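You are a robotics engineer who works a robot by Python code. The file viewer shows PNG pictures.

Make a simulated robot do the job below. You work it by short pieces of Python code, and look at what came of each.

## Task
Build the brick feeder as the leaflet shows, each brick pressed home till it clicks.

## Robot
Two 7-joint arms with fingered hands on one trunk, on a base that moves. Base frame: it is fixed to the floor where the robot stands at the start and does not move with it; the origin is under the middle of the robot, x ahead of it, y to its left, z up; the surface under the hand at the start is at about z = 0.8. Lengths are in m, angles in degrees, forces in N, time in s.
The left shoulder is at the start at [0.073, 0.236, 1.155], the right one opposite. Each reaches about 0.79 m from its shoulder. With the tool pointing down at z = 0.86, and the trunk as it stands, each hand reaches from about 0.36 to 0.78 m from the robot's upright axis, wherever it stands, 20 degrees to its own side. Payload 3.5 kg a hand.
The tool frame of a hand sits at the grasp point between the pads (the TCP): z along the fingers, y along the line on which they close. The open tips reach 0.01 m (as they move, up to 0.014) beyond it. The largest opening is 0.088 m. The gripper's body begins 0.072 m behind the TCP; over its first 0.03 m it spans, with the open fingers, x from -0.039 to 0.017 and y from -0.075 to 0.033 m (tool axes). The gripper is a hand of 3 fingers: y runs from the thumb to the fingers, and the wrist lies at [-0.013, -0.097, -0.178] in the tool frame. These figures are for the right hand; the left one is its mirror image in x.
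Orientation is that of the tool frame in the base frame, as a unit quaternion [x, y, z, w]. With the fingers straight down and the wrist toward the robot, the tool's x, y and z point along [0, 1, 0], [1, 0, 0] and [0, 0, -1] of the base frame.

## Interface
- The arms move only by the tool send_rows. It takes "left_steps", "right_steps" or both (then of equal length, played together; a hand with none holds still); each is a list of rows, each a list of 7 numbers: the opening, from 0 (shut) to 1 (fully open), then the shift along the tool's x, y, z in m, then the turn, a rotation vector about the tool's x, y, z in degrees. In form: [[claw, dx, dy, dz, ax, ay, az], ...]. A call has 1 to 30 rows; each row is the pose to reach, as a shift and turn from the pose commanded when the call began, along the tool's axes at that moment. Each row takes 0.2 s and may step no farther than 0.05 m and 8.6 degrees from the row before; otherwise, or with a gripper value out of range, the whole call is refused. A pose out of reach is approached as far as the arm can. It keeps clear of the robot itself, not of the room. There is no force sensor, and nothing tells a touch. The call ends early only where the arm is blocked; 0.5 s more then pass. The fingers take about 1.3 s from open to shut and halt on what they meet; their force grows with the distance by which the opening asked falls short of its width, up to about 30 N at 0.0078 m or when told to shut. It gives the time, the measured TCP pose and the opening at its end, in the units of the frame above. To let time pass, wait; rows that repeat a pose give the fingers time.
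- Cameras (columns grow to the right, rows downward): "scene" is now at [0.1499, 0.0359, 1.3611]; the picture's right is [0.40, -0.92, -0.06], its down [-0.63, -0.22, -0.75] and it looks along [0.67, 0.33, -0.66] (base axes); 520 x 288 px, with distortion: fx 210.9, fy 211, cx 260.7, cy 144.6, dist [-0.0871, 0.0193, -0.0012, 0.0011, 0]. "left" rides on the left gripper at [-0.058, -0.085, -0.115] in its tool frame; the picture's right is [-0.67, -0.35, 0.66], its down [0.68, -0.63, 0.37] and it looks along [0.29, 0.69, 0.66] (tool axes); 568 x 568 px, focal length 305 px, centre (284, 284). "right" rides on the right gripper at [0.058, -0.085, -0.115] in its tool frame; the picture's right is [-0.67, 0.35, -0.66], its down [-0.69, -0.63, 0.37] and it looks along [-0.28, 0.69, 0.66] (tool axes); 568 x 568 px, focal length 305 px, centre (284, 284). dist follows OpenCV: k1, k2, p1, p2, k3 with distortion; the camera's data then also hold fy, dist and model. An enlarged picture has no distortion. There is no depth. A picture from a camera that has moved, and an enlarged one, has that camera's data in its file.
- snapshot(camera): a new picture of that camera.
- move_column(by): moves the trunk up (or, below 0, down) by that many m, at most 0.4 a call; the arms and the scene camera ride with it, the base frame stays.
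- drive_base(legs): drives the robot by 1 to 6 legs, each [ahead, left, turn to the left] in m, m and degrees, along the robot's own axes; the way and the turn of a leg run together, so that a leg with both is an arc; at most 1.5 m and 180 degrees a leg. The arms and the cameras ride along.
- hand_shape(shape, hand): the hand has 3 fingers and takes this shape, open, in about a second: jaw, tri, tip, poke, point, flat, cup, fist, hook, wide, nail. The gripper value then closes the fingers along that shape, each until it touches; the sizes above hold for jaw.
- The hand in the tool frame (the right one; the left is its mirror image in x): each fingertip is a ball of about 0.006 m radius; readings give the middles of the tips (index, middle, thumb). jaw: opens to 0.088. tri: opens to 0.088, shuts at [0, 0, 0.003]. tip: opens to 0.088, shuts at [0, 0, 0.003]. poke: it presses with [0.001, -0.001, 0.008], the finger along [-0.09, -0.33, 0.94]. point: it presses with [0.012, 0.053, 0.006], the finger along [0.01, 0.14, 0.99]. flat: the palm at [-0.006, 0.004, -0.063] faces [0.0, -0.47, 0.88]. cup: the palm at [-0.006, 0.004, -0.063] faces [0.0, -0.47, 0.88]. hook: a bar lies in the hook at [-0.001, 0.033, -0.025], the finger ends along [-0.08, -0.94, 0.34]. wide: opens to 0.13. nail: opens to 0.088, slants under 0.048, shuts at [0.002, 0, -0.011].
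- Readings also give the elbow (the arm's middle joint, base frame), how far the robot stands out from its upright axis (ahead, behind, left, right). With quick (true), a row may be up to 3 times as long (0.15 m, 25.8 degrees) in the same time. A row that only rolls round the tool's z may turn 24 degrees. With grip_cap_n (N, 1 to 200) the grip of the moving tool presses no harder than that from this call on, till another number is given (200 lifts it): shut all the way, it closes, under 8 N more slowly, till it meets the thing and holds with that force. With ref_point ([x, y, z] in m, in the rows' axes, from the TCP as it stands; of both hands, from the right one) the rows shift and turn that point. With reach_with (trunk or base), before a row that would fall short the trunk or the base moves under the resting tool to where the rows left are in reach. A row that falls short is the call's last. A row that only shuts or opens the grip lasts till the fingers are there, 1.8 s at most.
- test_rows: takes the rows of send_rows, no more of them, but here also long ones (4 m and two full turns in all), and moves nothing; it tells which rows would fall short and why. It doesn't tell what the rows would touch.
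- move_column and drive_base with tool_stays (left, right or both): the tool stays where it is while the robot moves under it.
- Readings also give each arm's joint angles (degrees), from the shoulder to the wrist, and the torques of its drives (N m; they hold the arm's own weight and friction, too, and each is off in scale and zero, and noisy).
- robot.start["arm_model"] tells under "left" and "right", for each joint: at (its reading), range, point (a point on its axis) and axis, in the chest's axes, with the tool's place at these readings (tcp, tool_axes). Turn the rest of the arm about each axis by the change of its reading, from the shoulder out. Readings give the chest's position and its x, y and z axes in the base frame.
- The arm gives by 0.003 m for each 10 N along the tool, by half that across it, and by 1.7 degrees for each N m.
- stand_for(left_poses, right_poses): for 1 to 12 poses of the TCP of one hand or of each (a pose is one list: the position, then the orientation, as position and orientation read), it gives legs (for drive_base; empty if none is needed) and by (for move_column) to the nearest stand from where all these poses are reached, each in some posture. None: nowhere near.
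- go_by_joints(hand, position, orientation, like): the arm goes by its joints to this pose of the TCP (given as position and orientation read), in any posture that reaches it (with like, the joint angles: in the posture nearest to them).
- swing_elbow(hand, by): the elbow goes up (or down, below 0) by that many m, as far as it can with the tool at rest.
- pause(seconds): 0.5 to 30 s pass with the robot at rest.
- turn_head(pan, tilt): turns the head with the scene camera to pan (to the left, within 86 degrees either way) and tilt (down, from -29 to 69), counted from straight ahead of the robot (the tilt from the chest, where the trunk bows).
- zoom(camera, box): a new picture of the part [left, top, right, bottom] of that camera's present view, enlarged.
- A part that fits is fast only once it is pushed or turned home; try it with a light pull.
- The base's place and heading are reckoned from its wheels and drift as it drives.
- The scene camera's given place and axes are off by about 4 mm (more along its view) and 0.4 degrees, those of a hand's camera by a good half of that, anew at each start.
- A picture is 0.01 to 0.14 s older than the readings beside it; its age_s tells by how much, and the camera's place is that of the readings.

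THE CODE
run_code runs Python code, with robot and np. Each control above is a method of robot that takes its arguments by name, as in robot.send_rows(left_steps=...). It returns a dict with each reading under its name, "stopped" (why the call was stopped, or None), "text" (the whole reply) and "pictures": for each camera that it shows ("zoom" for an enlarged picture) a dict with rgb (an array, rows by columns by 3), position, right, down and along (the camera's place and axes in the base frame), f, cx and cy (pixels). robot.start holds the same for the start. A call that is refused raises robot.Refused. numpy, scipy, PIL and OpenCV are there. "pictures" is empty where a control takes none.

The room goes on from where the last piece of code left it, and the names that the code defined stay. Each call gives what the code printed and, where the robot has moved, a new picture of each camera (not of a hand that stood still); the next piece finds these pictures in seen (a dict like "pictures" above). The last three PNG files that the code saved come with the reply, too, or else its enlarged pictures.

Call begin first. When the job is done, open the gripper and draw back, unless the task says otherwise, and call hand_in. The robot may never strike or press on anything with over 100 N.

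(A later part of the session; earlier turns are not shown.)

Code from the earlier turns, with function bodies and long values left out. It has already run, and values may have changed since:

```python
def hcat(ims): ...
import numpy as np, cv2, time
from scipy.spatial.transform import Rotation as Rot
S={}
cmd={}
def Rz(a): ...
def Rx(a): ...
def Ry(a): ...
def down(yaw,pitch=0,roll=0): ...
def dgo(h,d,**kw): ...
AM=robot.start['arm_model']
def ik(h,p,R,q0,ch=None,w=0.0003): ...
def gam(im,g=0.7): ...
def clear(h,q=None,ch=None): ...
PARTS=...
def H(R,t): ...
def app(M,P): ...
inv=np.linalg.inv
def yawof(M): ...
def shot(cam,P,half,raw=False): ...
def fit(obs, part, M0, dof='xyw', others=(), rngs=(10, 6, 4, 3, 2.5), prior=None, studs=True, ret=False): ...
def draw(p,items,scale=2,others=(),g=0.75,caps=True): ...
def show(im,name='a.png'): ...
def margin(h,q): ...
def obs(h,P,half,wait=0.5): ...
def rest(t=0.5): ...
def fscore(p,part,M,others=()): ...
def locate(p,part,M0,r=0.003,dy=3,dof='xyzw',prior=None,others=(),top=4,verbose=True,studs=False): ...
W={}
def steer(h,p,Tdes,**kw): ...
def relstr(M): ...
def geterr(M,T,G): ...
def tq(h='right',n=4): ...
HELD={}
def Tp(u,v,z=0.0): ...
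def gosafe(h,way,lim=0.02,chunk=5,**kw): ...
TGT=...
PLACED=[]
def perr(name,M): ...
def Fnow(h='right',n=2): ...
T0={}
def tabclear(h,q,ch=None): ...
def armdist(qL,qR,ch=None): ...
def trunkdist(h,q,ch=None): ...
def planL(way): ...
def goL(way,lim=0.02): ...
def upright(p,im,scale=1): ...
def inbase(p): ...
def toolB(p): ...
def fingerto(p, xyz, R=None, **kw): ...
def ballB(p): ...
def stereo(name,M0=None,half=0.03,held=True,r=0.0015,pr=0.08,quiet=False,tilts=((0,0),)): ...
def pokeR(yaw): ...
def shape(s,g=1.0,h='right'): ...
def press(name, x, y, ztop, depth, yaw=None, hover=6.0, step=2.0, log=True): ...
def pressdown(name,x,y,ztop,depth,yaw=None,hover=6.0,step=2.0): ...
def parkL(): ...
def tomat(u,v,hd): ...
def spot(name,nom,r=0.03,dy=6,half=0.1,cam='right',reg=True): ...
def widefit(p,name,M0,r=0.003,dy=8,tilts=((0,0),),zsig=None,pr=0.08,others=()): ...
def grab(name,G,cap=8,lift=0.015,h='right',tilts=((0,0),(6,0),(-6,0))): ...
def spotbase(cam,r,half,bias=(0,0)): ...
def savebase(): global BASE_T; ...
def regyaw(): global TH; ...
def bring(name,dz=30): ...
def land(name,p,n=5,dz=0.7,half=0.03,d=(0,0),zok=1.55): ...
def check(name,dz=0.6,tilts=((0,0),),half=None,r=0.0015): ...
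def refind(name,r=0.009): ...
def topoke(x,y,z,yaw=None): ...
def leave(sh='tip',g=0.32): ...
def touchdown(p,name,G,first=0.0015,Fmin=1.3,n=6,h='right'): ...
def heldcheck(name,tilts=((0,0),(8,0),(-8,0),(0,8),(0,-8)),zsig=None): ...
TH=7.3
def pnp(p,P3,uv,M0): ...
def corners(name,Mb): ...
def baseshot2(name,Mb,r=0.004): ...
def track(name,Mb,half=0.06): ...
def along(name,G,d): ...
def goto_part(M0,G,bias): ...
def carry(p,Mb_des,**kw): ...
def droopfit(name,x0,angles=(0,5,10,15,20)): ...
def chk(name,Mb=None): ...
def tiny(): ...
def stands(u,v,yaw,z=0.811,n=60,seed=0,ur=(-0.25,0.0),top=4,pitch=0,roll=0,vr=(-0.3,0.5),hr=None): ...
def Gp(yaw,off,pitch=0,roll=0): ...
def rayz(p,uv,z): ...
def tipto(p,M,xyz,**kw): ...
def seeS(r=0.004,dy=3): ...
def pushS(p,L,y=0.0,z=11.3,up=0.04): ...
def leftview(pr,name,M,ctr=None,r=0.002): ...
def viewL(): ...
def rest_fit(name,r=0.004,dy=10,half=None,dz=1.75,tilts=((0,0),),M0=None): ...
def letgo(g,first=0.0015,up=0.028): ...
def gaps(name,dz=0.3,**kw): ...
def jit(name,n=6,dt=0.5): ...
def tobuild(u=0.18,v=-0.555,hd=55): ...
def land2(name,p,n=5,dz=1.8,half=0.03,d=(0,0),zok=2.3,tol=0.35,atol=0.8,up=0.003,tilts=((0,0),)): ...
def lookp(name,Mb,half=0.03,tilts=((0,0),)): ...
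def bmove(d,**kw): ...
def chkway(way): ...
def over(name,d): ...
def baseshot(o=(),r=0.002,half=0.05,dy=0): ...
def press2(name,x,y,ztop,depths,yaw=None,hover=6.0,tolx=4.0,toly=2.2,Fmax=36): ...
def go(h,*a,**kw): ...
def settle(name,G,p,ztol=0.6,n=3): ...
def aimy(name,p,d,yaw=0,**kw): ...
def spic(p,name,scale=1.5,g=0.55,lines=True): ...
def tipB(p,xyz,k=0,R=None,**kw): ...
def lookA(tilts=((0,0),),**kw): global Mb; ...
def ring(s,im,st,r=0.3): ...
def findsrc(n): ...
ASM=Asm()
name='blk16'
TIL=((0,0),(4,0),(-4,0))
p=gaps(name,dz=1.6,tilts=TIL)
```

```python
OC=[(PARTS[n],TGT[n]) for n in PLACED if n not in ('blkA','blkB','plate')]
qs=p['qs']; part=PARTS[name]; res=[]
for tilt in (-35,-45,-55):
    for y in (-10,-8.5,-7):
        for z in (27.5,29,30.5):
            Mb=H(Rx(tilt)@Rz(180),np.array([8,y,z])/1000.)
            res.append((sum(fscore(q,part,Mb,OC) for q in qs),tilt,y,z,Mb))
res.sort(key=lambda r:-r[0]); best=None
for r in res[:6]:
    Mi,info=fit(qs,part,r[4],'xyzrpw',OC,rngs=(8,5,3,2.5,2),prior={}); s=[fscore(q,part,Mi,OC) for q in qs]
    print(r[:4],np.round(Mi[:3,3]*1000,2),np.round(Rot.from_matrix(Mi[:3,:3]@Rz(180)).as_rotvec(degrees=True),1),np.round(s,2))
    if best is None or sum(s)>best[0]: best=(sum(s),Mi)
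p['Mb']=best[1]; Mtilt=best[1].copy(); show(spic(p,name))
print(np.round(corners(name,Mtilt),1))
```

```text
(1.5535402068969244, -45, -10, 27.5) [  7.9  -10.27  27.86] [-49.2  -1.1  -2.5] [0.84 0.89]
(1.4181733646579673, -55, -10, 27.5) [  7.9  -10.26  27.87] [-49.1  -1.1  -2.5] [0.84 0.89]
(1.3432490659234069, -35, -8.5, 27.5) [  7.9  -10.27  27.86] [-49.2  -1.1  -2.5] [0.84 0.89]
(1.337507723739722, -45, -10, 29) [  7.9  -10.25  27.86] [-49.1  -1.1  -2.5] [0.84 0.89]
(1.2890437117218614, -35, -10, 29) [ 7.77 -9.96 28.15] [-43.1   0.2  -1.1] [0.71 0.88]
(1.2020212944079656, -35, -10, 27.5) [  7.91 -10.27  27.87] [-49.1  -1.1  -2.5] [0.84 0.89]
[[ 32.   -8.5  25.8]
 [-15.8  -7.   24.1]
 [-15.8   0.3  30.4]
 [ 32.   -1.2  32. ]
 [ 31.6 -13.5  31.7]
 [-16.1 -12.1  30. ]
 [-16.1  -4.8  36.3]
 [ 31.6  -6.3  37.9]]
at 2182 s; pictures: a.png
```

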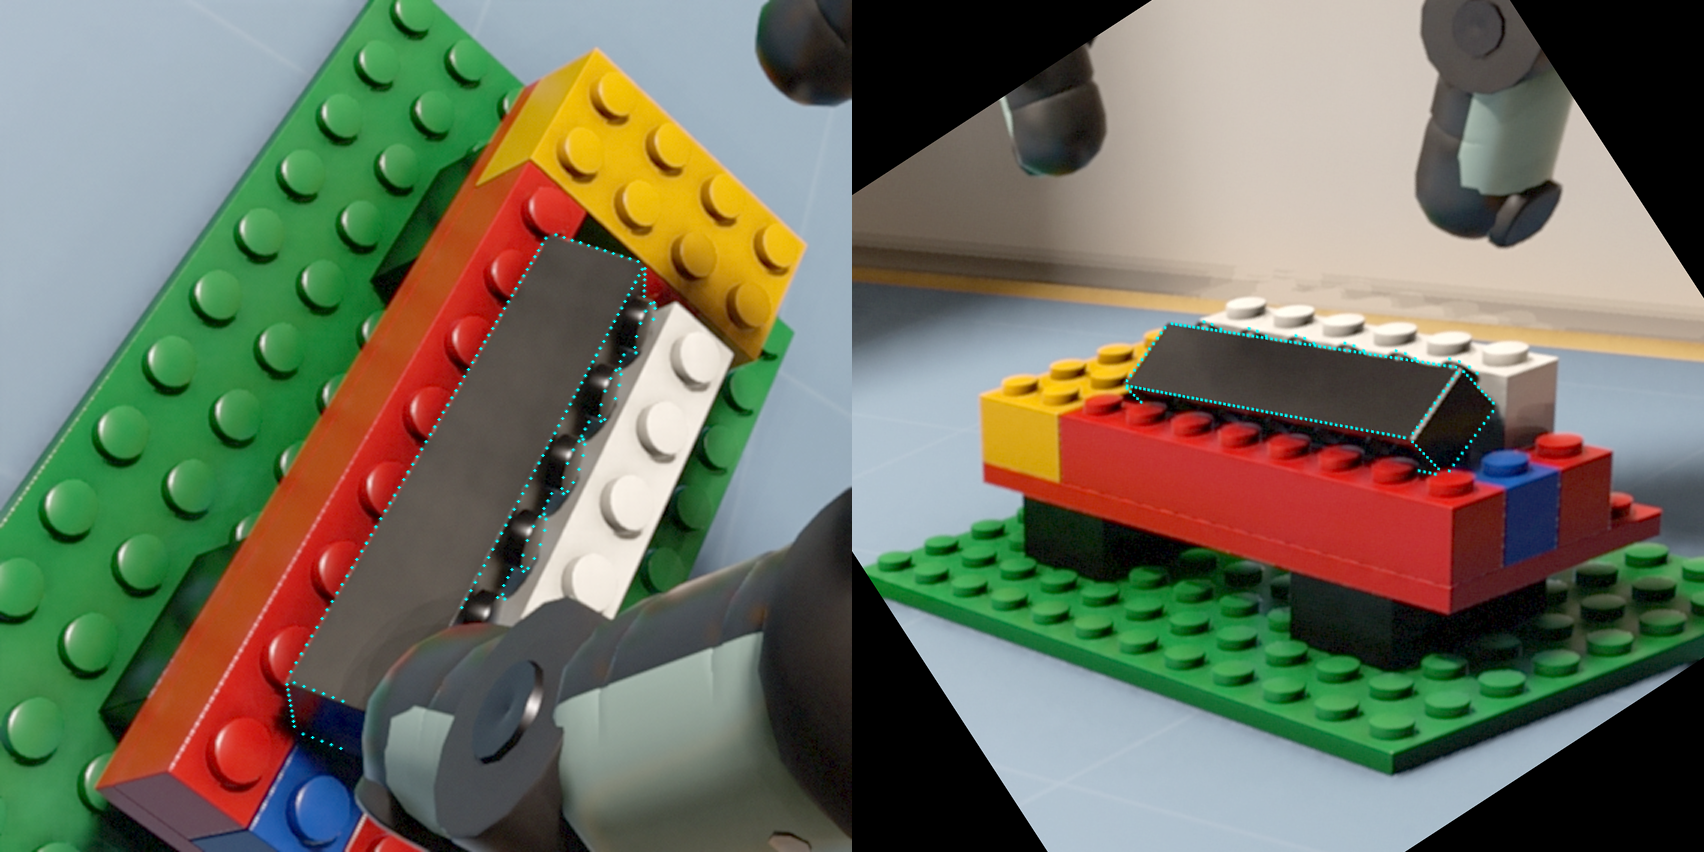

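```python
ql=np.array(S['left_joint angles']); q0=np.array(S['right_joint angles']); print(q0,AM['right']['range'])
for yaw in (82,60,40):
    q=q0.copy()
    for roll in (0,-10,-20,-30,-40):
        q,e=ik('right',Tp(0.63,-0.15,0.812),down(TH+yaw,0,roll),q)
        print(yaw,roll,np.round(q),round(e,4),round(margin('right',q)),clear('right',q),round(armdist(ql,q),3),np.round(tabclear('right',q)[0],3))
print(findsrc('steer'),findsrc('widefit'))
```

```text
[  90.1   54.3 -104.3   77.3   89.3  -28.    36.4] [[-66.0, 170.0], [-23.0, 147.0], [-147.0, 147.0], [2.0, 144.0], [-164.0, 164.0], [-164.0, 164.0], [-172.0, 172.0]]
82 0 [ 83.  46. -99.  80.  67. -34.  59.] 0.0 48 {'SG': (0.09, 'fing'), 'wall': (0.093, 'upper')} 0.026 0.011
82 -10 [ 83.  44. -98.  83.  57. -46.  70.] 0.0 49 {'BF': (0.124, 'wrist'), 'SG': (0.089, 'fing'), 'wall': (0.099, 'upper')} 0.003 0.011
82 -20 [ 84.  41. -99.  85.  52. -57.  76.] 0.0 48 {'BF': (0.099, 'wrist'), 'SG': (0.089, 'fing'), 'wall': (0.109, 'upper')} -0.018 0.01
82 -30 [  85.   37. -101.   85.   50.  -68.   81.] 0.0 46 {'BF': (0.079, 'wrist'), 'SG': (0.088, 'fing'), 'wall': (0.122, 'upper')} -0.031 0.009
82 -40 [  85.   32. -104.   83.   49.  -79.   84.] 0.0 43 {'BF': (0.064, 'wrist'), 'SG': (0.088, 'fing'), 'wall': (0.138, 'upper')} -0.047 0.007
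60 0 [ 82.  43. -97.  83.  59. -54.  95.] 0.0 50 {'BF': (0.118, 'wrist'), 'SG': (0.098, 'fing'), 'wall': (0.101, 'upper')} 0.018 0.011
60 -10 [ 85.  39. -99.  81.  62. -64.  97.] 0.0 48 {'BF': (0.091, 'wrist'), 'SG': (0.093, 'palm'), 'wall': (0.116, 'upper')} 0.011 0.011
60 -20 [  87.   33. -102.   78.   65.  -74.   98.] 0.0 45 {'BF': (0.069, 'wrist'), 'SG': (0.088, 'palm'), 'wall': (0.136, 'upper')} -0.004 0.01
60 -30 [  88.   28. -104.   74.   68.  -84.   98.] 0.0 43 {'BF': (0.052, 'wrist'), 'SG': (0.084, 'palm')} -0.012 0.009
60 -40 [  88.   22. -107.   68.   70.  -92.   97.] 0.0 40 {'BF': (0.04, 'wrist'), 'SG': (0.08, 'palm')} -0.012 0.007
40 0 [  88.   38. -104.   81.   67.  -67.  121.] 0.0 43 {'BF': (0.089, 'wrist'), 'SG': (0.104, 'palm'), 'wall': (0.122, 'upper')} 0.011 0.011
40 -10 [  90.   32. -105.   75.   74.  -76.  117.] 0.0 42 {'BF': (0.07, 'wrist'), 'SG': (0.094, 'palm'), 'wall': (0.144, 'upper')} 0.008 0.011
40 -20 [  91.   25. -107.   68.   81.  -84.  113.] 0.0 40 {'BF': (0.056, 'wrist'), 'SG': (0.085, 'palm'), 'wall': (0.149, 'fing')} 0.013 0.01
40 -30 [  90.   18. -108.   58.   86.  -92.  108.] 0.0 39 {'BF': (0.045, 'wrist'), 'SG': (0.077, 'palm')} 0.021 0.009
40 -40 [  89.   10. -109.   46.   89.  -99.  102.] 0.0 33 {'BF': (0.038, 'wrist'), 'SG': (0.069, 'palm')} 0.01 0.007
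('lib9.py', "def steer(h,p,Tdes,**kw):\n    T=p['tool']; c=p['cmd']; dR=Tdes[:3,:3]@T[:3,:3].T\n    return go(h,c[0]+Tdes[:3,3]-T[:3,3],dR@c[1],**kw)") ('lib28.py', "def widefit(p,name,M0,r=0.003,dy=8,tilts=((0,0),),zsig=None,pr=0.08,others=()):\n    best=None; part=PARTS[name]\n    for tx,ty in tilts:\n        M1=M0@H(np.eye(3),[0,0,part.h*0.7])@H(Rx(tx)@Ry(ty),[0,0,0])@H(np.eye(3),[0,0,-part.h*0.7])\n        M=locate(p,part,M1,r=r,dy=dy,dof='xyrpw' if zsig is None else 'xyzrpw',prior=dict(r=pr,p=pr,z=zsig or 1),top=4,studs=True,verbose=False,others=others); s=fscore(p,part,M,others)\n        if best is None or s>best[0]: best=(s,M)\n    return best[1],best[0]")
at 2182 s; pictures: none, as the robot has not moved
```

```python
go('right',g=0.59,hold=2)
def toB(p,xyz,R,**kw):
    T=H(p['B'][:3,:3]@R,app(p['B'],np.array(xyz)/1000.)); kw.setdefault('step',0.01); return steer('right',p,T,**kw)
Rg=down(178.4,0.0,8); o=[(PARTS[name],W['base']@Mtilt)]
def tipsB(p): return np.round(app(toolB(p),p['tips'][[0,2]])*1000,1).tolist()
p=baseshot(o); toB(p,(7.6,-6.3,52),Rg); p=baseshot(o); print(tipsB(p),p['sb'],p['w'],clear('right'))
toB(p,(7.6,-6.3,46),Rg); p=baseshot(o); print(tipsB(p),p['sb'])
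p=stereo(name,M0=W['base']@Mtilt,held=False,half=0.038); print(tipsB(p)); show(spic(p,name))
```

```text
[[-22.7, -7.0, 48.1], [40.8, -7.8, 48.9]] 0.8734965714415527 0.0526 {'SG': (0.122, 'palm'), 'wall': (0.021, 'wrist')}
[[-23.5, -6.3, 41.9], [40.0, -7.1, 43.1]] 0.8551583487222819
blk16 stereo [-0.19  1.7   2.1 ] [-49.4  -1.2  -2.4] sc [0.85 0.91] lb 0.85 | tool [ 7.7 -6.2 45.5] cmd-tool [0.3 1.1 0.5] base (0.7242 -0.1581 -98.5 w 0.0526
[[-23.8, -6.3, 41.5], [39.7, -7.1, 42.8]]
at 2186 s; pictures: scene, right, a.png
```

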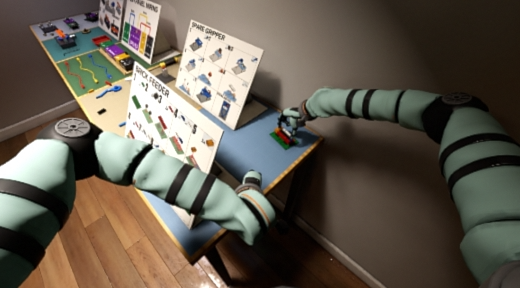

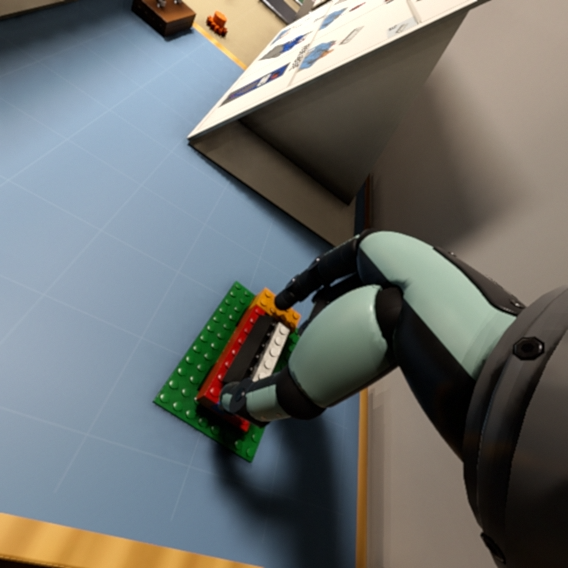

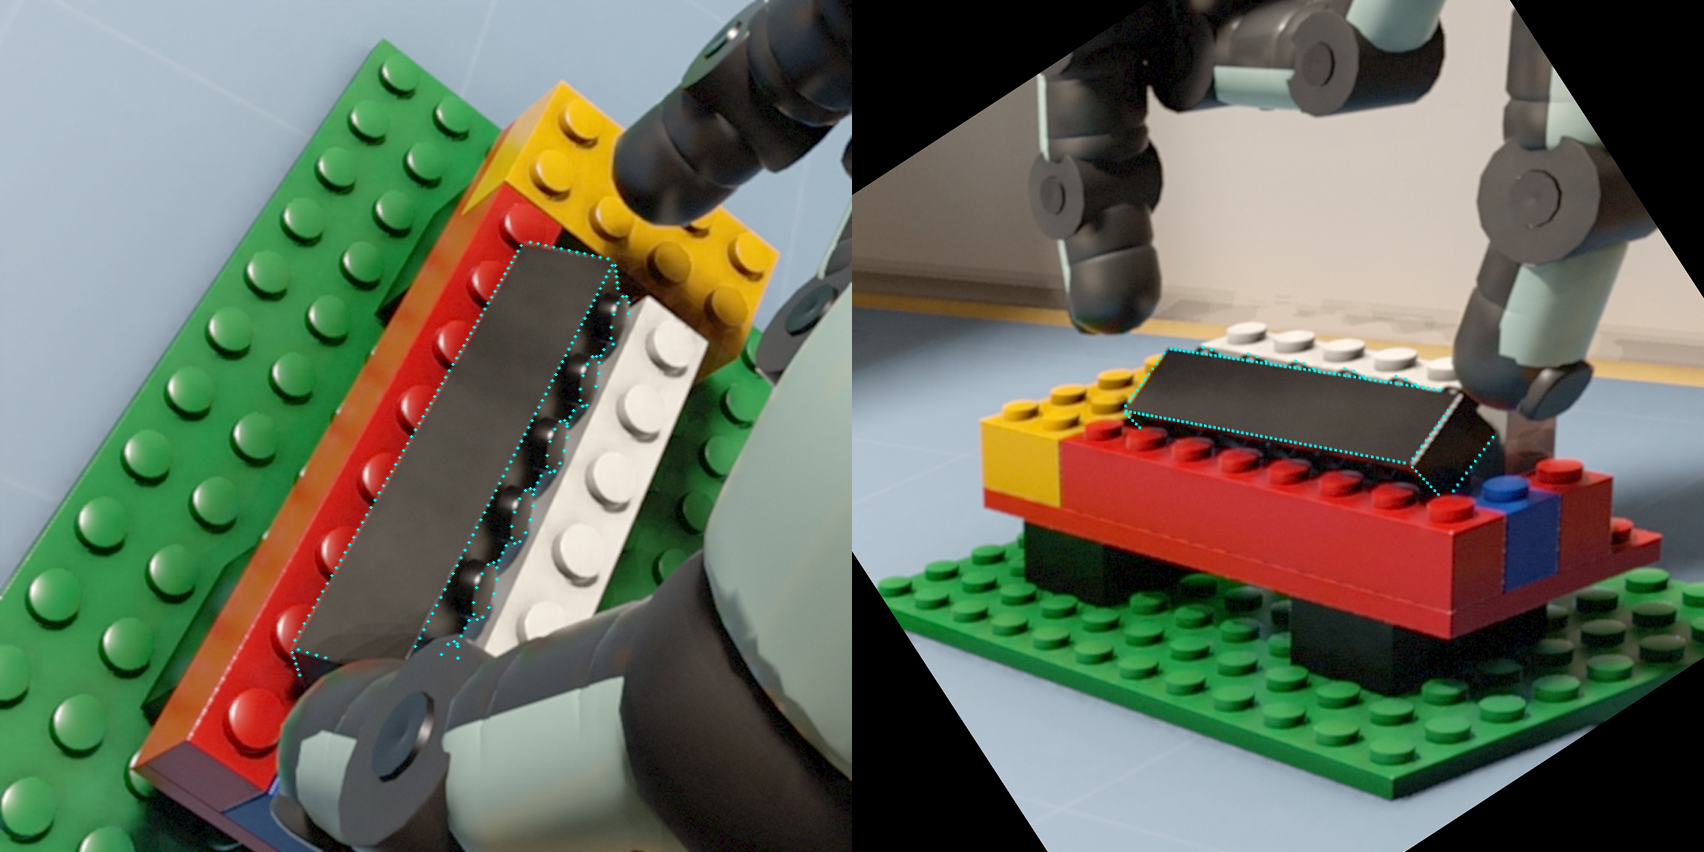

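```python
T0['right']=tq()
toB(p,(8.0,-6.2,40),Rg); p=baseshot(o); print(tipsB(p),Fnow(n=1))
toB(p,(8.0,-6.2,36.9),Rg); p=baseshot(o); print(tipsB(p),Fnow(n=1))
p=stereo(name,M0=W['base']@Mtilt,held=False,half=0.038); print(tipsB(p)); show(spic(p,name))
```

```text
[[-23.4, -6.6, 36.8], [40.1, -7.9, 38.2]] [-0.2  0.5 -0.5]
[[-24.7, -5.5, 32.0], [38.7, -6.8, 33.3]] [-0.3 -0.3 -0. ]
blk16 stereo [-0.22  1.72  2.05] [-49.4  -1.1  -2.3] sc [0.85 0.93] lb 0.85 | tool [ 6.8 -5.6 36. ] cmd-tool [ 0.8  0.4 -0. ] base (0.7235 -0.1584 -98.4 w 0.0526
[[-24.7, -5.4, 31.9], [38.8, -6.7, 33.3]]
at 2192 s; pictures: scene, right, a.png
```

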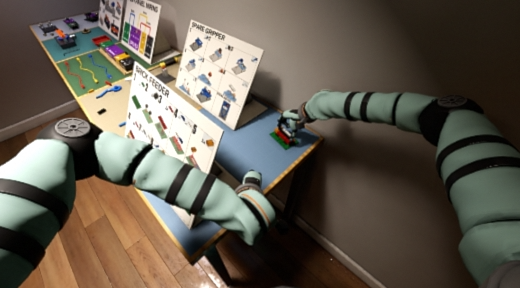

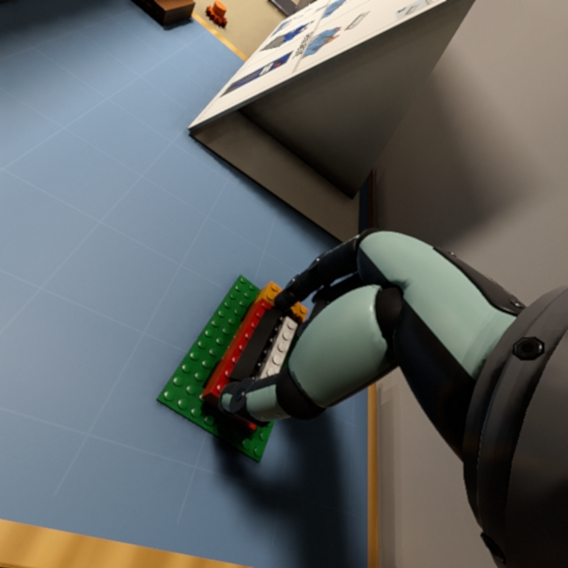

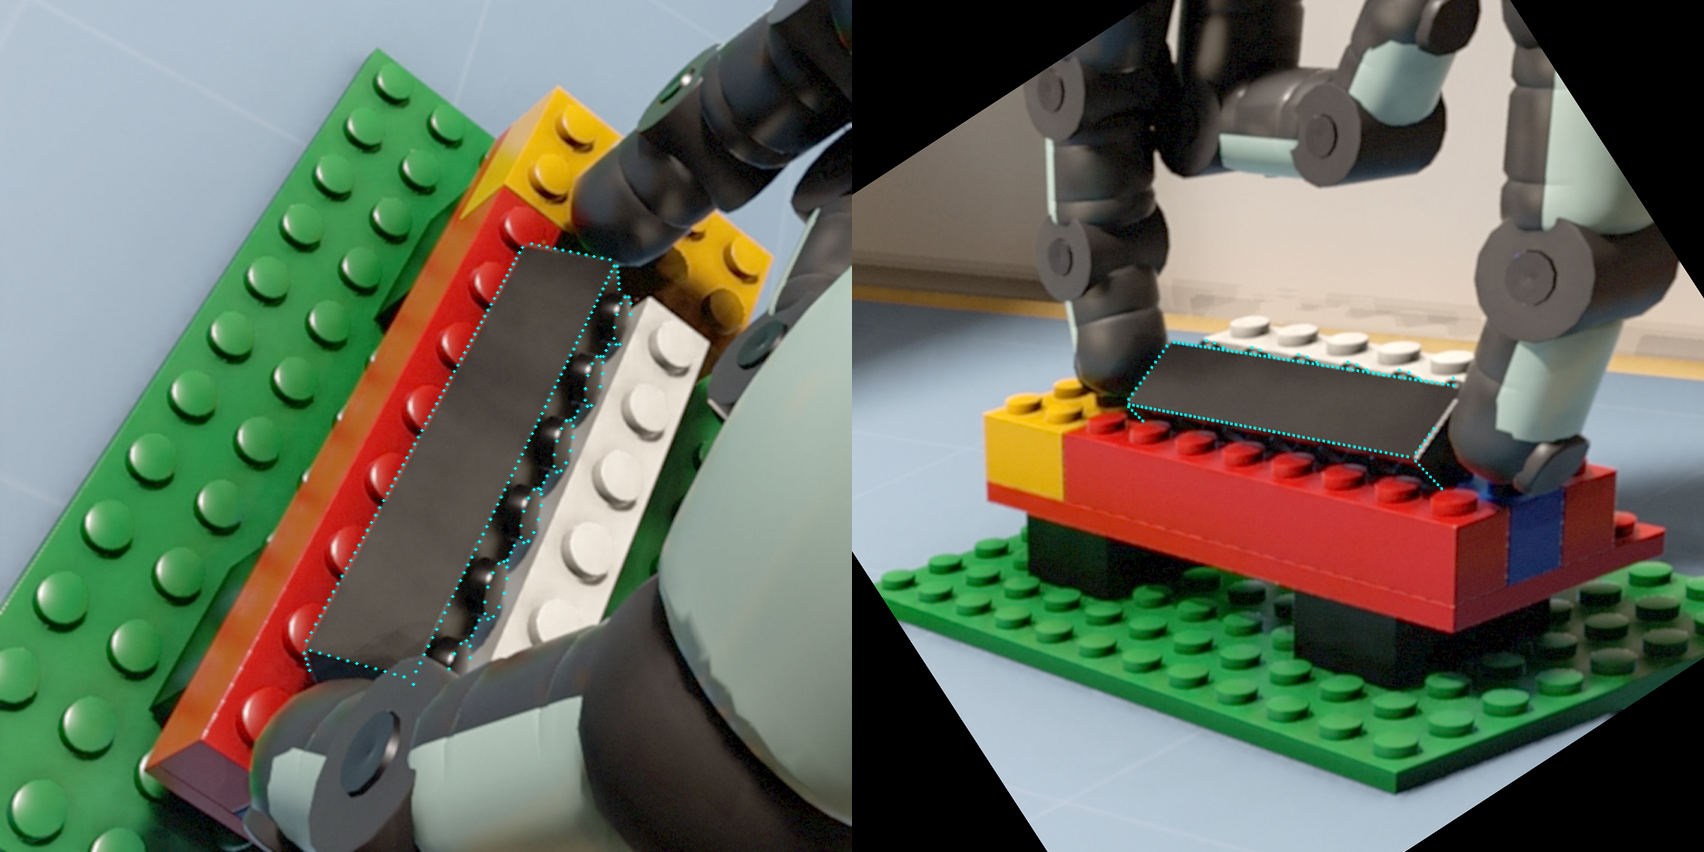

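```python
bmove((0.7,-0.9,0.3)); p=baseshot(o); print(tipsB(p))
go('right',g=0.0,hold=2,grip_cap_n=6)
p=stereo(name,M0=W['base']@Mtilt,held=True,half=0.038,pr=0.3); print(tipsB(p),Fnow(n=1)); i1=spic(p,name,1.0)
if S['right_grip_width']>0.039:
    bmove((0,-0.5,3)); bmove((0,-0.5,6)); bmove((0,0,6))
    p=stereo(name,half=0.038,pr=0.3); print(tipsB(p)); show(np.vstack([i1,spic(p,name,1.0)]))
else: show(i1)
```

```text
[[-24.5, -6.1, 31.1], [39.0, -7.4, 32.5]]
blk16 stereo [-0.3   1.54  2.73] [-50.1  -0.9  -1.7] sc [0.84 0.94] lb 0.84 | tool [ 7.9 -6.8 36.1] cmd-tool [ 0.8 -0.9  0.5] base (0.7240 -0.1568 -98.5 w 0.0433
[[-19.6, -6.0, 32.2], [36.6, -7.8, 34.7]] [ 0.3  0.8 -0.7]
blk16 stereo [-0.16  1.44 17.66] [-50.4  -0.9  -1.4] sc [0.89 0.87] lb 0.85 | tool [ 8.3 -7.  51.4] cmd-tool [ 0.8 -0.   1. ] base (0.7232 -0.1572 -98.6 w 0.0433
[[-19.3, -6.4, 47.6], [36.9, -7.8, 49.7]]
at 2197 s; pictures: scene, right, a.png
```

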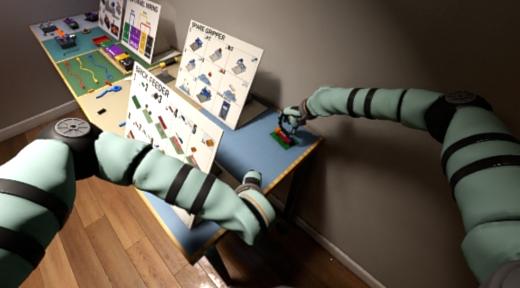

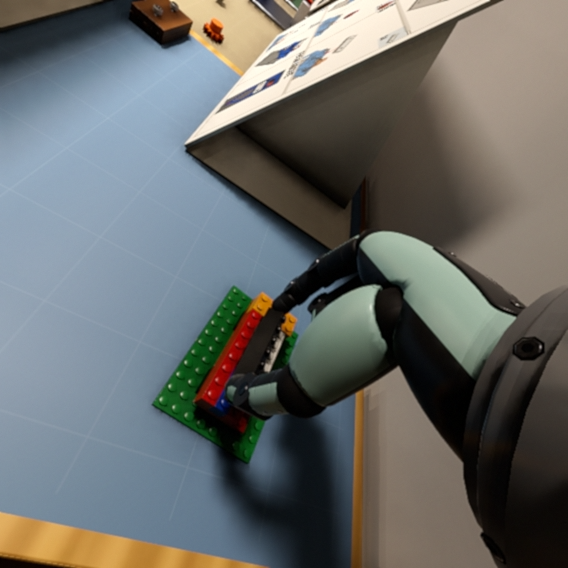

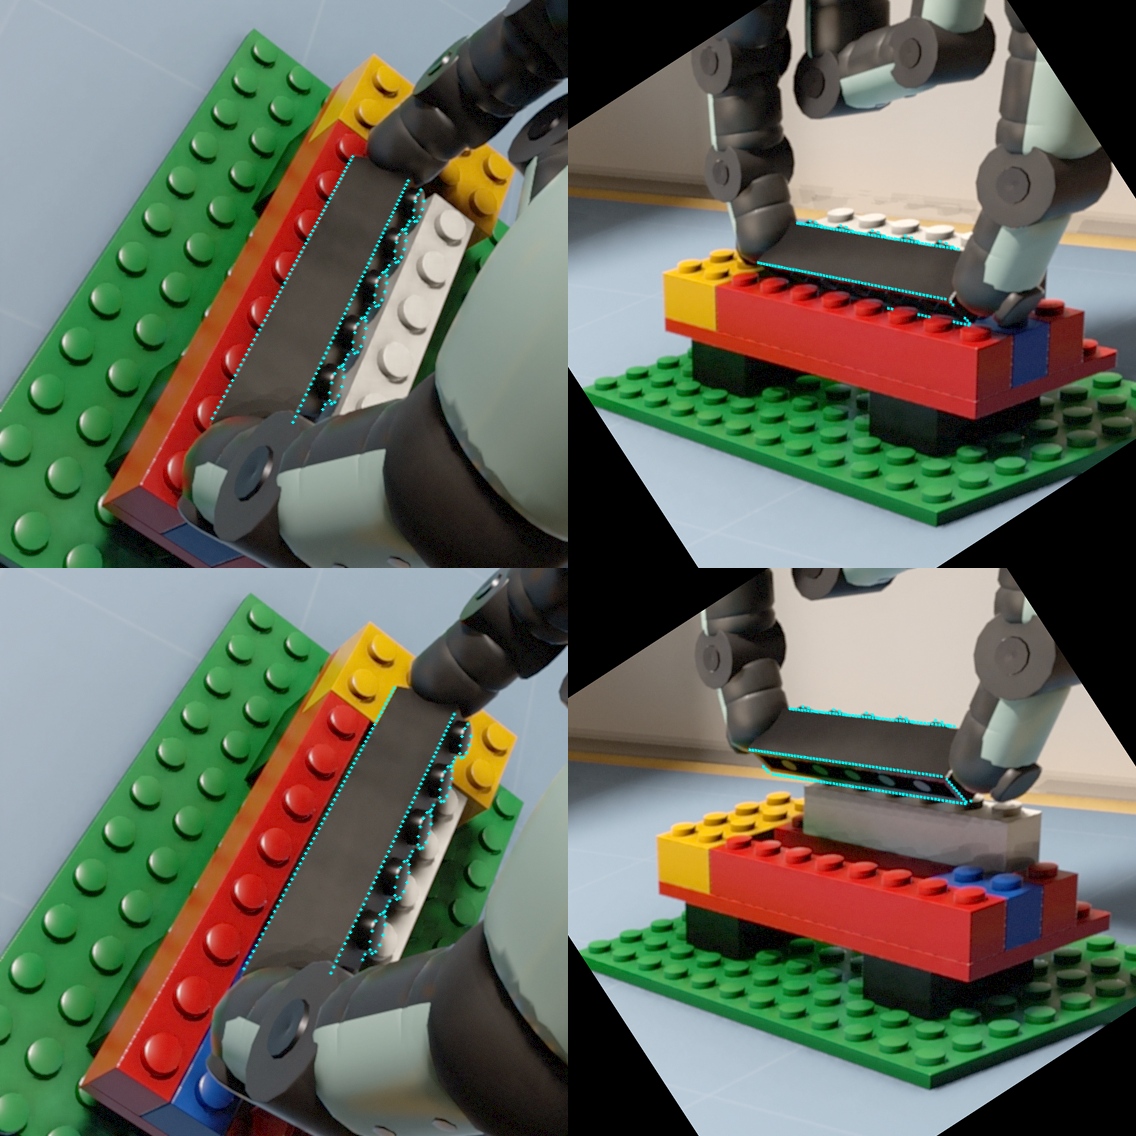

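```python
ok=goL([(Tp(0.42,-0.30,0.868),None)],lim=0.012)
B=W['base']; Rr=B[:3,:3]@down(180,0,-28)
P1=app(B,np.array([8,-40,62])/1000.); P2=app(B,np.array([4,-68,45])/1000.); P3=app(B,np.array([4,-68,22])/1000.)
way=[(P1,B[:3,:3]@down(180,0,-8)),(P2,Rr),(P3,None)]
m=chkway(way); print(m)
```

```text
ikerr 0.000 leaf 0.091 table 0.075 arm 0.154 trunk -0.004 margin 19 [  92.   15. -101.  120.   72. -124.  153.]
left arrived [91.5, 15.1, -100.1, 120.4, 72.8, -125.6, 153.3] [0.106 0.086 0.169]
armdist 0.042 margin 47 [  85.   40. -100.   84.   51.  -63.   76.]
plan q [  85.   40. -100.   84.   51.  -63.   76.] err 0.0 {'SG': (0.094, 'fing'), 'wall': (0.059, 'wrist'), 'BF': (0.089, 'wrist')}
0.041975702521070045
at 2198 s; pictures: scene, left
```

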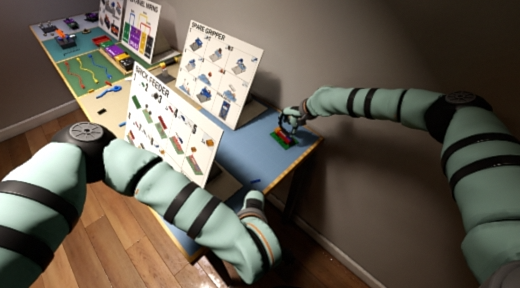

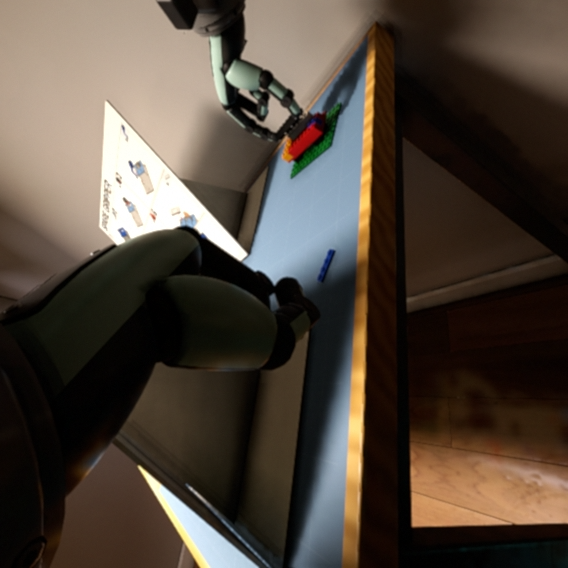

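```python
ok=gosafe('right',way)
def matfit(name,M0,half=0.038,pr=0.3,held=True):
    part=PARTS[name]; p=obs('right',M0[:3,3],half)
    M=locate(p,part,M0,r=0.0015,dy=2,dof='xyrpw',prior=dict(r=pr,p=pr),top=4,studs=True,verbose=False)
    if held: HELD['right']=inv(p['tool'])@M
    W[name]=M; Mb=inv(W['base'])@M
    print(name,np.round(Mb[:3,3]*1000,1),np.round(Rot.from_matrix(Mb[:3,:3]@TGT[name][:3,:3].T).as_rotvec(degrees=True),1),'sc %.2f'%fscore(p,part,M),'lowest',np.round(corners(name,Mb)[:,2].min(),1),'tips',np.round(app(inv(W['base'])@p['tool'],p['tips'][[0,2]])*1000,1).tolist(),p['w'])
    return p
p=matfit(name,H(cmd['right'][1],cmd['right'][0])@HELD['right'])
ql=shot('left',W[name][:3,3],0.045)
show(hcat([draw(p,[(PARTS[name],W[name])],1,g=0.55),upright(ql,gam(ql['rgb'],0.55))]))
```

```text
plan q [  85.   40. -100.   84.   51.  -63.   76.] err 0.0 {'SG': (0.094, 'fing'), 'wall': (0.059, 'wrist'), 'BF': (0.089, 'wrist')}
arrived q [93.2, 38.7, -112.5, 84.9, 52.6, -58.2, 83.6] {'BF': (0.096, 'wrist'), 'SG': (0.096, 'palm'), 'wall': (0.1, 'upper')}
blk16 [  5.5 -65.   13.3] [-17.5  -2.3  -4.9] sc 0.61 lowest 10.9 tips [[-24.1, -66.6, 17.6], [32.2, -68.0, 19.6]] 0.0432
at 2201 s; pictures: scene, right, a.png
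```

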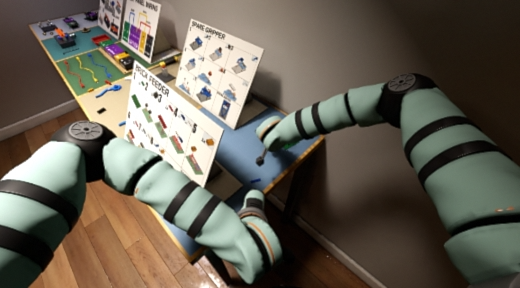

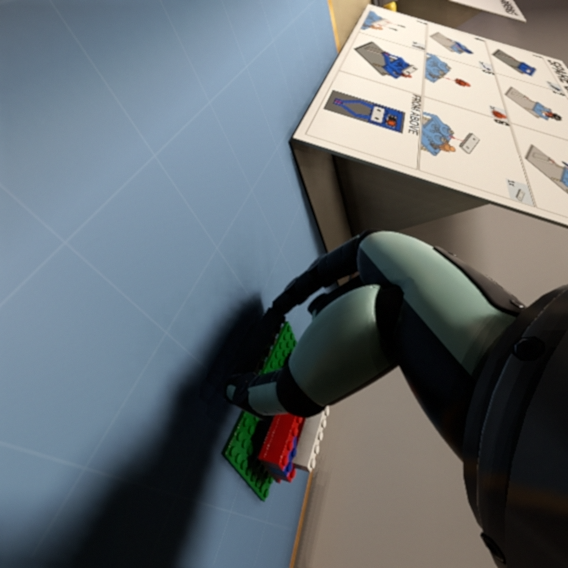

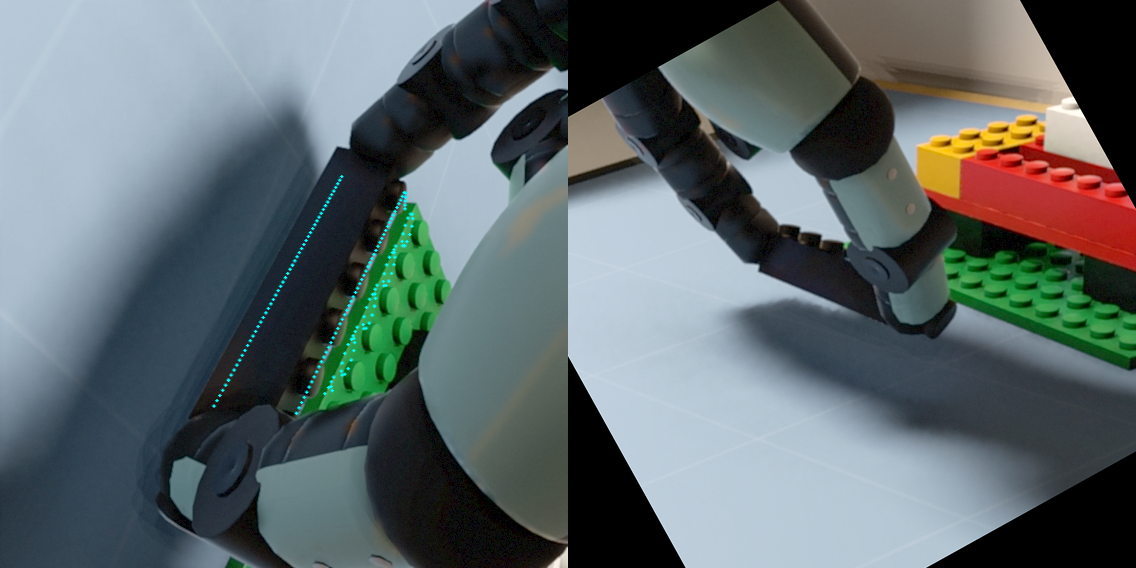

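```python
B=W['base']; best=None
for tilt in (-10,-15,-20):
    M0=B@H(Rx(tilt)@Rz(180),np.array([3.5,-68,12.5])/1000.)
    M=locate(p,PARTS[name],M0,r=0.003,dy=3,dof='xyrpw',prior=dict(r=0.3,p=0.1),top=5,studs=True,verbose=False); s=fscore(p,PARTS[name],M)
    Mb=inv(B)@M; print(np.round(Mb[:3,3]*1000,1),np.round(Rot.from_matrix(Mb[:3,:3]@TGT[name][:3,:3].T).as_rotvec(degrees=True),1),round(s,2))
    if best is None or s>best[0]: best=(s,M)
W[name]=best[1]; HELD['right']=inv(p['tool'])@W[name]
print(np.round(corners(name,inv(B)@W[name]),1)); print(np.round(app(inv(HELD['right']),p['tips'][[0,2]])*1000,1))
show(draw(p,[(PARTS[name],W[name])],1,g=0.55))
```

```text
[  3.6 -67.   12.5] [-10.4  -1.4  -1.1] 0.74
[  3.6 -67.1  12.5] [-10.8  -1.5  -1.2] 0.74
[  2.9 -67.9  12.5] [-19.1  -0.9  -0.3] 0.68
[[ 27.5 -63.6  12.4]
 [-20.2 -62.8  11.1]
 [-20.5 -61.   20.5]
 [ 27.3 -61.8  21.9]
 [ 27.4 -71.3  13.9]
 [-20.4 -70.5  12.6]
 [-20.7 -68.7  22. ]
 [ 27.1 -69.5  23.3]]
[[ 27.5   1.1   5.8]
 [-28.8   1.6   6.1]]
at 2201 s; pictures: a.png
```

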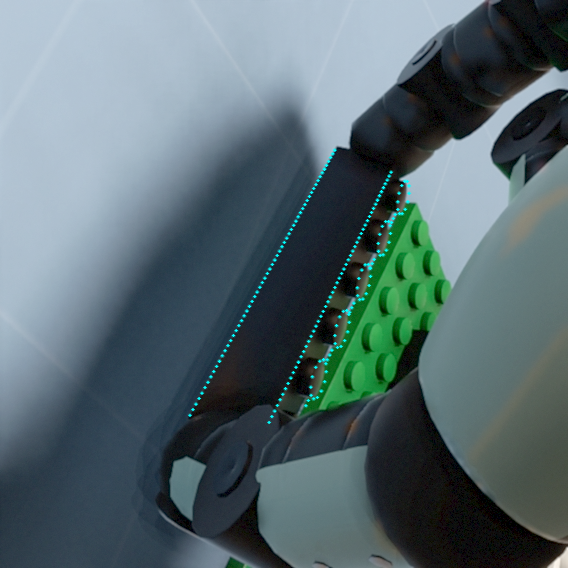

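```python
R=cmd['right'][1]; Q=B[:3,:3]@Ry(1.2)@B[:3,:3].T
go('right',cmd['right'][0]-[0,0,0.008],Q@R,step=0.005); T0['right']=tq()
for i in range(6):
    dgo('right',[0,0,-0.001]); F=Fnow(n=2); print(S['right_position'][2],F)
    if F[2]<-1.0: break
go('right',g=0.66,hold=3); rest(1.0)
Mg=W[name].copy(); Mg[2,3]=B[2,3]; Mg[:3,:3]=Rz(yawof(Mg))
p=obs('right',Mg[:3,3],0.04); W[name]=locate(p,PARTS[name],Mg,r=0.004,dy=4,dof='xyw',prior={},top=5)
ql=shot('left',W[name][:3,3],0.045)
show(hcat([draw(p,[(PARTS[name],W[name])],1,g=0.55),upright(ql,gam(ql['rgb'],0.55))]))
```

```text
0.8136 [ 0.1  0.4 -0.5]
0.8136 [ 0.4  1.  -0.9]
0.8103 [ 0.2  0.7 -1. ]
0.8099 [ 0.7  1.  -2.9]
blk16 T(0.6569 -0.1512 0.8007) yawT 80.91 pitch 0.00 roll 0.00 {'n': 230, 'inl': 179, 'rms': 0.81, 'sig': array([0.09, 0.09, 0.25])} [0.6, 0.6, 0.6, 0.6, 0.6]
at 2214 s; pictures: scene, right, a.png
```

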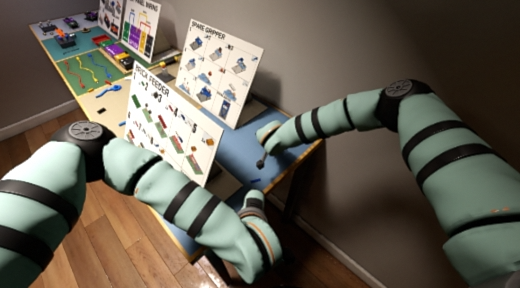

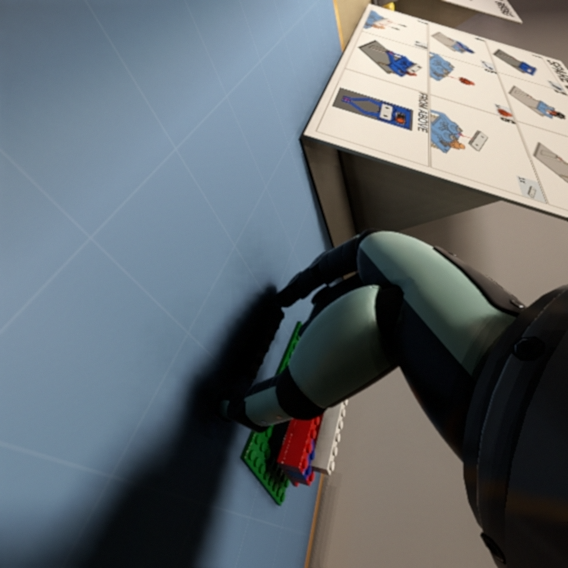

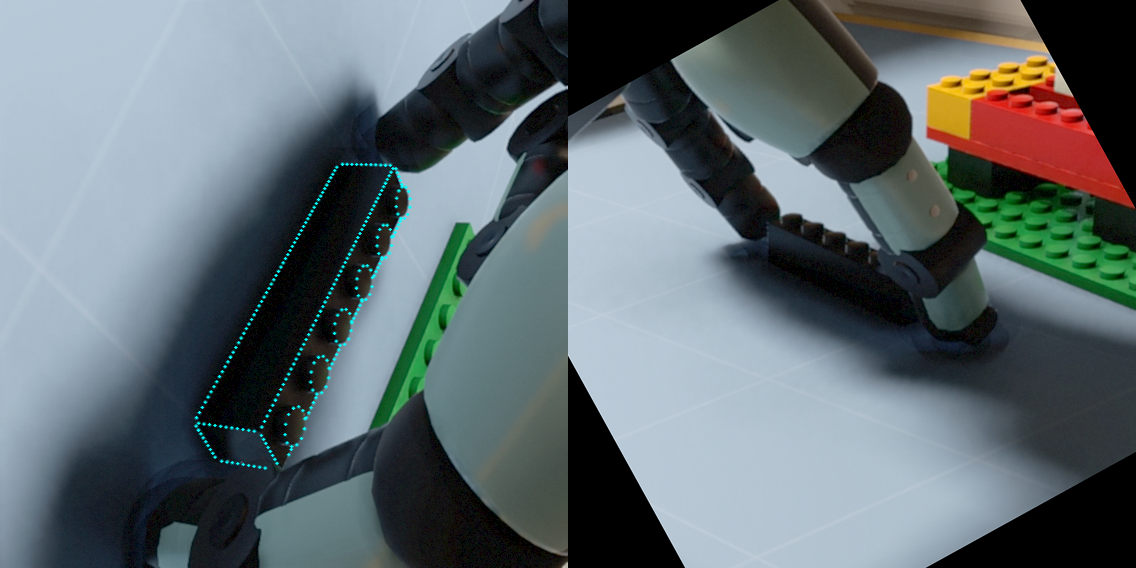

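```python
P=cmd['right'][0].copy()
gosafe('right',[(P+B[:3,:3]@np.array([0,-0.003,0.008]),None),(P+[0,0,0.03],None)])
G=Gp(0,(0,0,0.0118),-1.2,1); Td=W[name]@G
gosafe('right',[(Td[:3,3]+[0,0,0.025],Td[:3,:3])]); go('right',g=0.61,hold=1)
def matpose(name,half=0.04):
    p=obs('right',(W[name][:3,3]+W['base'][:3,3])/2,0.075); W['base']=locate(p,ASM,W['base'],r=0.004,dy=2,prior=dict(z=0.001),top=4,verbose=False); sb=fscore(p,ASM,W['base'])
    zb=W['base'][2,3]; p=obs('right',W[name][:3,3],half); M0=H(Rz(yawof(W[name])),[W[name][0,3],W[name][1,3],zb])
    W[name]=locate(p,PARTS[name],M0,r=0.004,dy=3,dof='xyw',prior={},top=4,verbose=False)
    print('zb %.4f sb %.2f'%(zb,sb),'sc %.2f'%fscore(p,PARTS[name],W[name]),relstr(geterr(W[name],p['tool'],G)),'tips',np.round(app(inv(W[name])@p['tool'],p['tips'][[0,2]])*1000,1).tolist()); return p
p=matpose(name)
for dz in (0.010,0.0):
    Td=W[name]@G; Td[2,3]+=dz; steer('right',p,Td,step=0.006); p=matpose(name)
ql=shot('left',W[name][:3,3],0.045)
show(hcat([draw(p,[(PARTS[name],W[name])],1,g=0.55),upright(ql,gam(ql['rgb'],0.55))]))
```

```text
plan q [  94.   40. -112.   87.   52.  -59.   84.] err 0.0 {'BF': (0.092, 'wrist'), 'SG': (0.089, 'fing'), 'wall': (0.117, 'upper')}
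arrived q [94.5, 41.0, -111.1, 88.1, 52.8, -60.2, 84.0] {'BF': (0.089, 'wrist'), 'SG': (0.09, 'fing'), 'wall': (0.116, 'upper')}
plan q [  92.   49. -110.   81.   72.  -25.   58.] err 0.0 {'BF': (0.129, 'wrist'), 'SG': (0.091, 'fing'), 'wall': (0.091, 'upper')}
arrived q [93.2, 48.9, -111.5, 81.9, 70.4, -24.3, 60.8] {'SG': (0.094, 'fing'), 'wall': (0.09, 'upper')}
zb 0.8004 sb 0.69 sc 0.85 mm [-1.16  0.34 23.76] deg [-0.    0.17 -0.8 ] tips [[31.6, 0.1, 33.7], [-34.1, 1.1, 33.6]]
zb 0.8000 sb 0.69 sc 0.85 mm [ 0.61 -0.22  9.49] deg [-0.2  -0.24  0.22] tips [[33.4, 0.1, 19.6], [-32.3, -0.0, 19.1]]
zb 0.8008 sb 0.68 sc 0.83 mm [-0.99  0.08  1.36] deg [0.12 0.12 0.35] tips [[31.7, 0.5, 11.3], [-34.0, 0.2, 11.1]]
at 2223 s; pictures: scene, right, a.png
```

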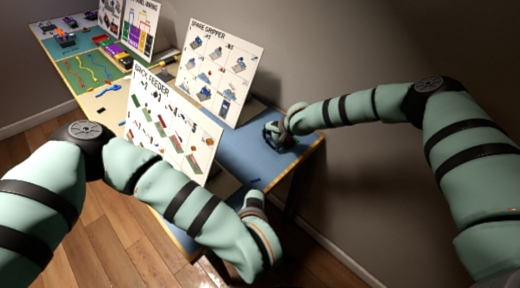

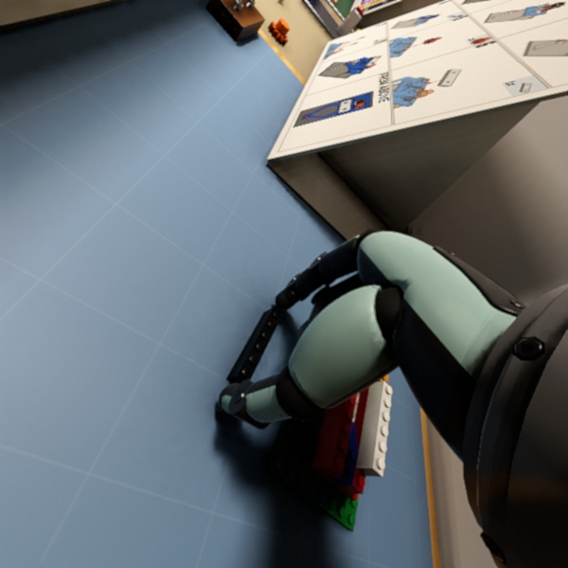

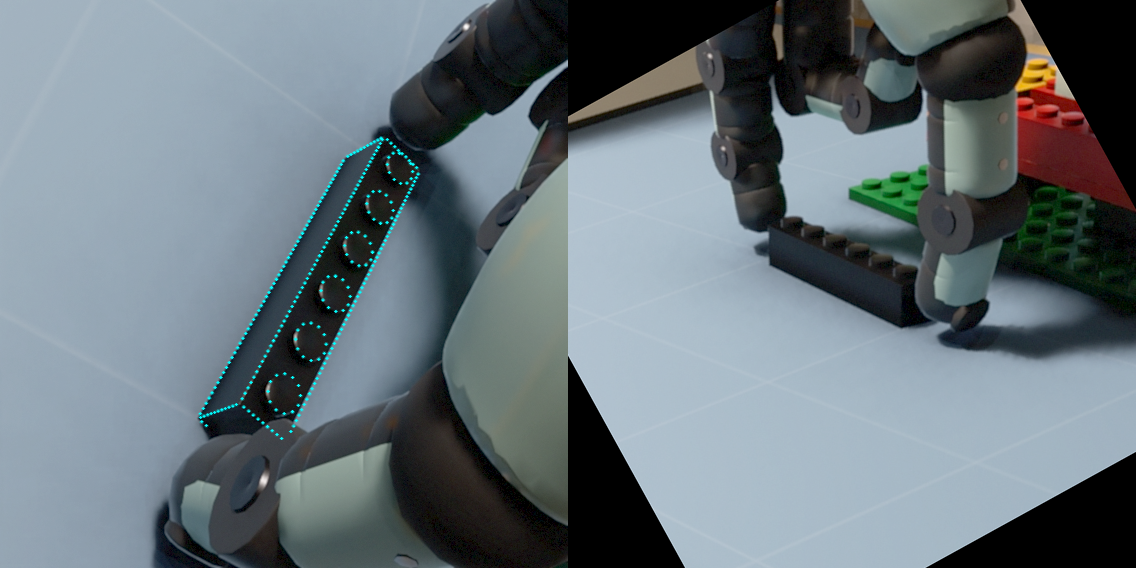

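```python
for i in range(2):
    e=geterr(W[name],p['tool'],G)
    if abs(e[2,3])<0.0004 and np.hypot(e[0,3],e[1,3])<0.0012: break
    c=cmd['right'][0]+W[name][:3,:3]@(-e[:3,3]); go('right',way=[(c+[0,0,0.003],None),(c+[0,0,0.003],None),(c,None)]); p=matpose(name)
p,s=grab(name,G,cap=6,lift=0.004,tilts=((0,0),))
ql=shot('left',W[name][:3,3],0.045)
show(hcat([draw(p,[(PARTS[name],W[name])],1,g=0.55),upright(ql,gam(ql['rgb'],0.55))]))
```

```text
zb 0.8007 sb 0.68 sc 0.86 mm [ 0.52  0.18 -0.37] deg [0.18 0.15 0.31] tips [[33.3, 0.6, 9.5], [-32.4, 0.3, 9.4]]
closed w 0.0428 sc 0.88 mm [ 0.35 -0.44  0.42] deg [ 0.07  0.01 -0.7 ] tips in part [[26.3, -0.3, 8.8], [-27.9, -0.2, 8.8]]
lifted w 0.0428 sc 0.87 mm [ 0.27 -0.3   0.42] deg [ 0.42  0.2  -0.71]
at 2228 s; pictures: scene, right, a.png
```

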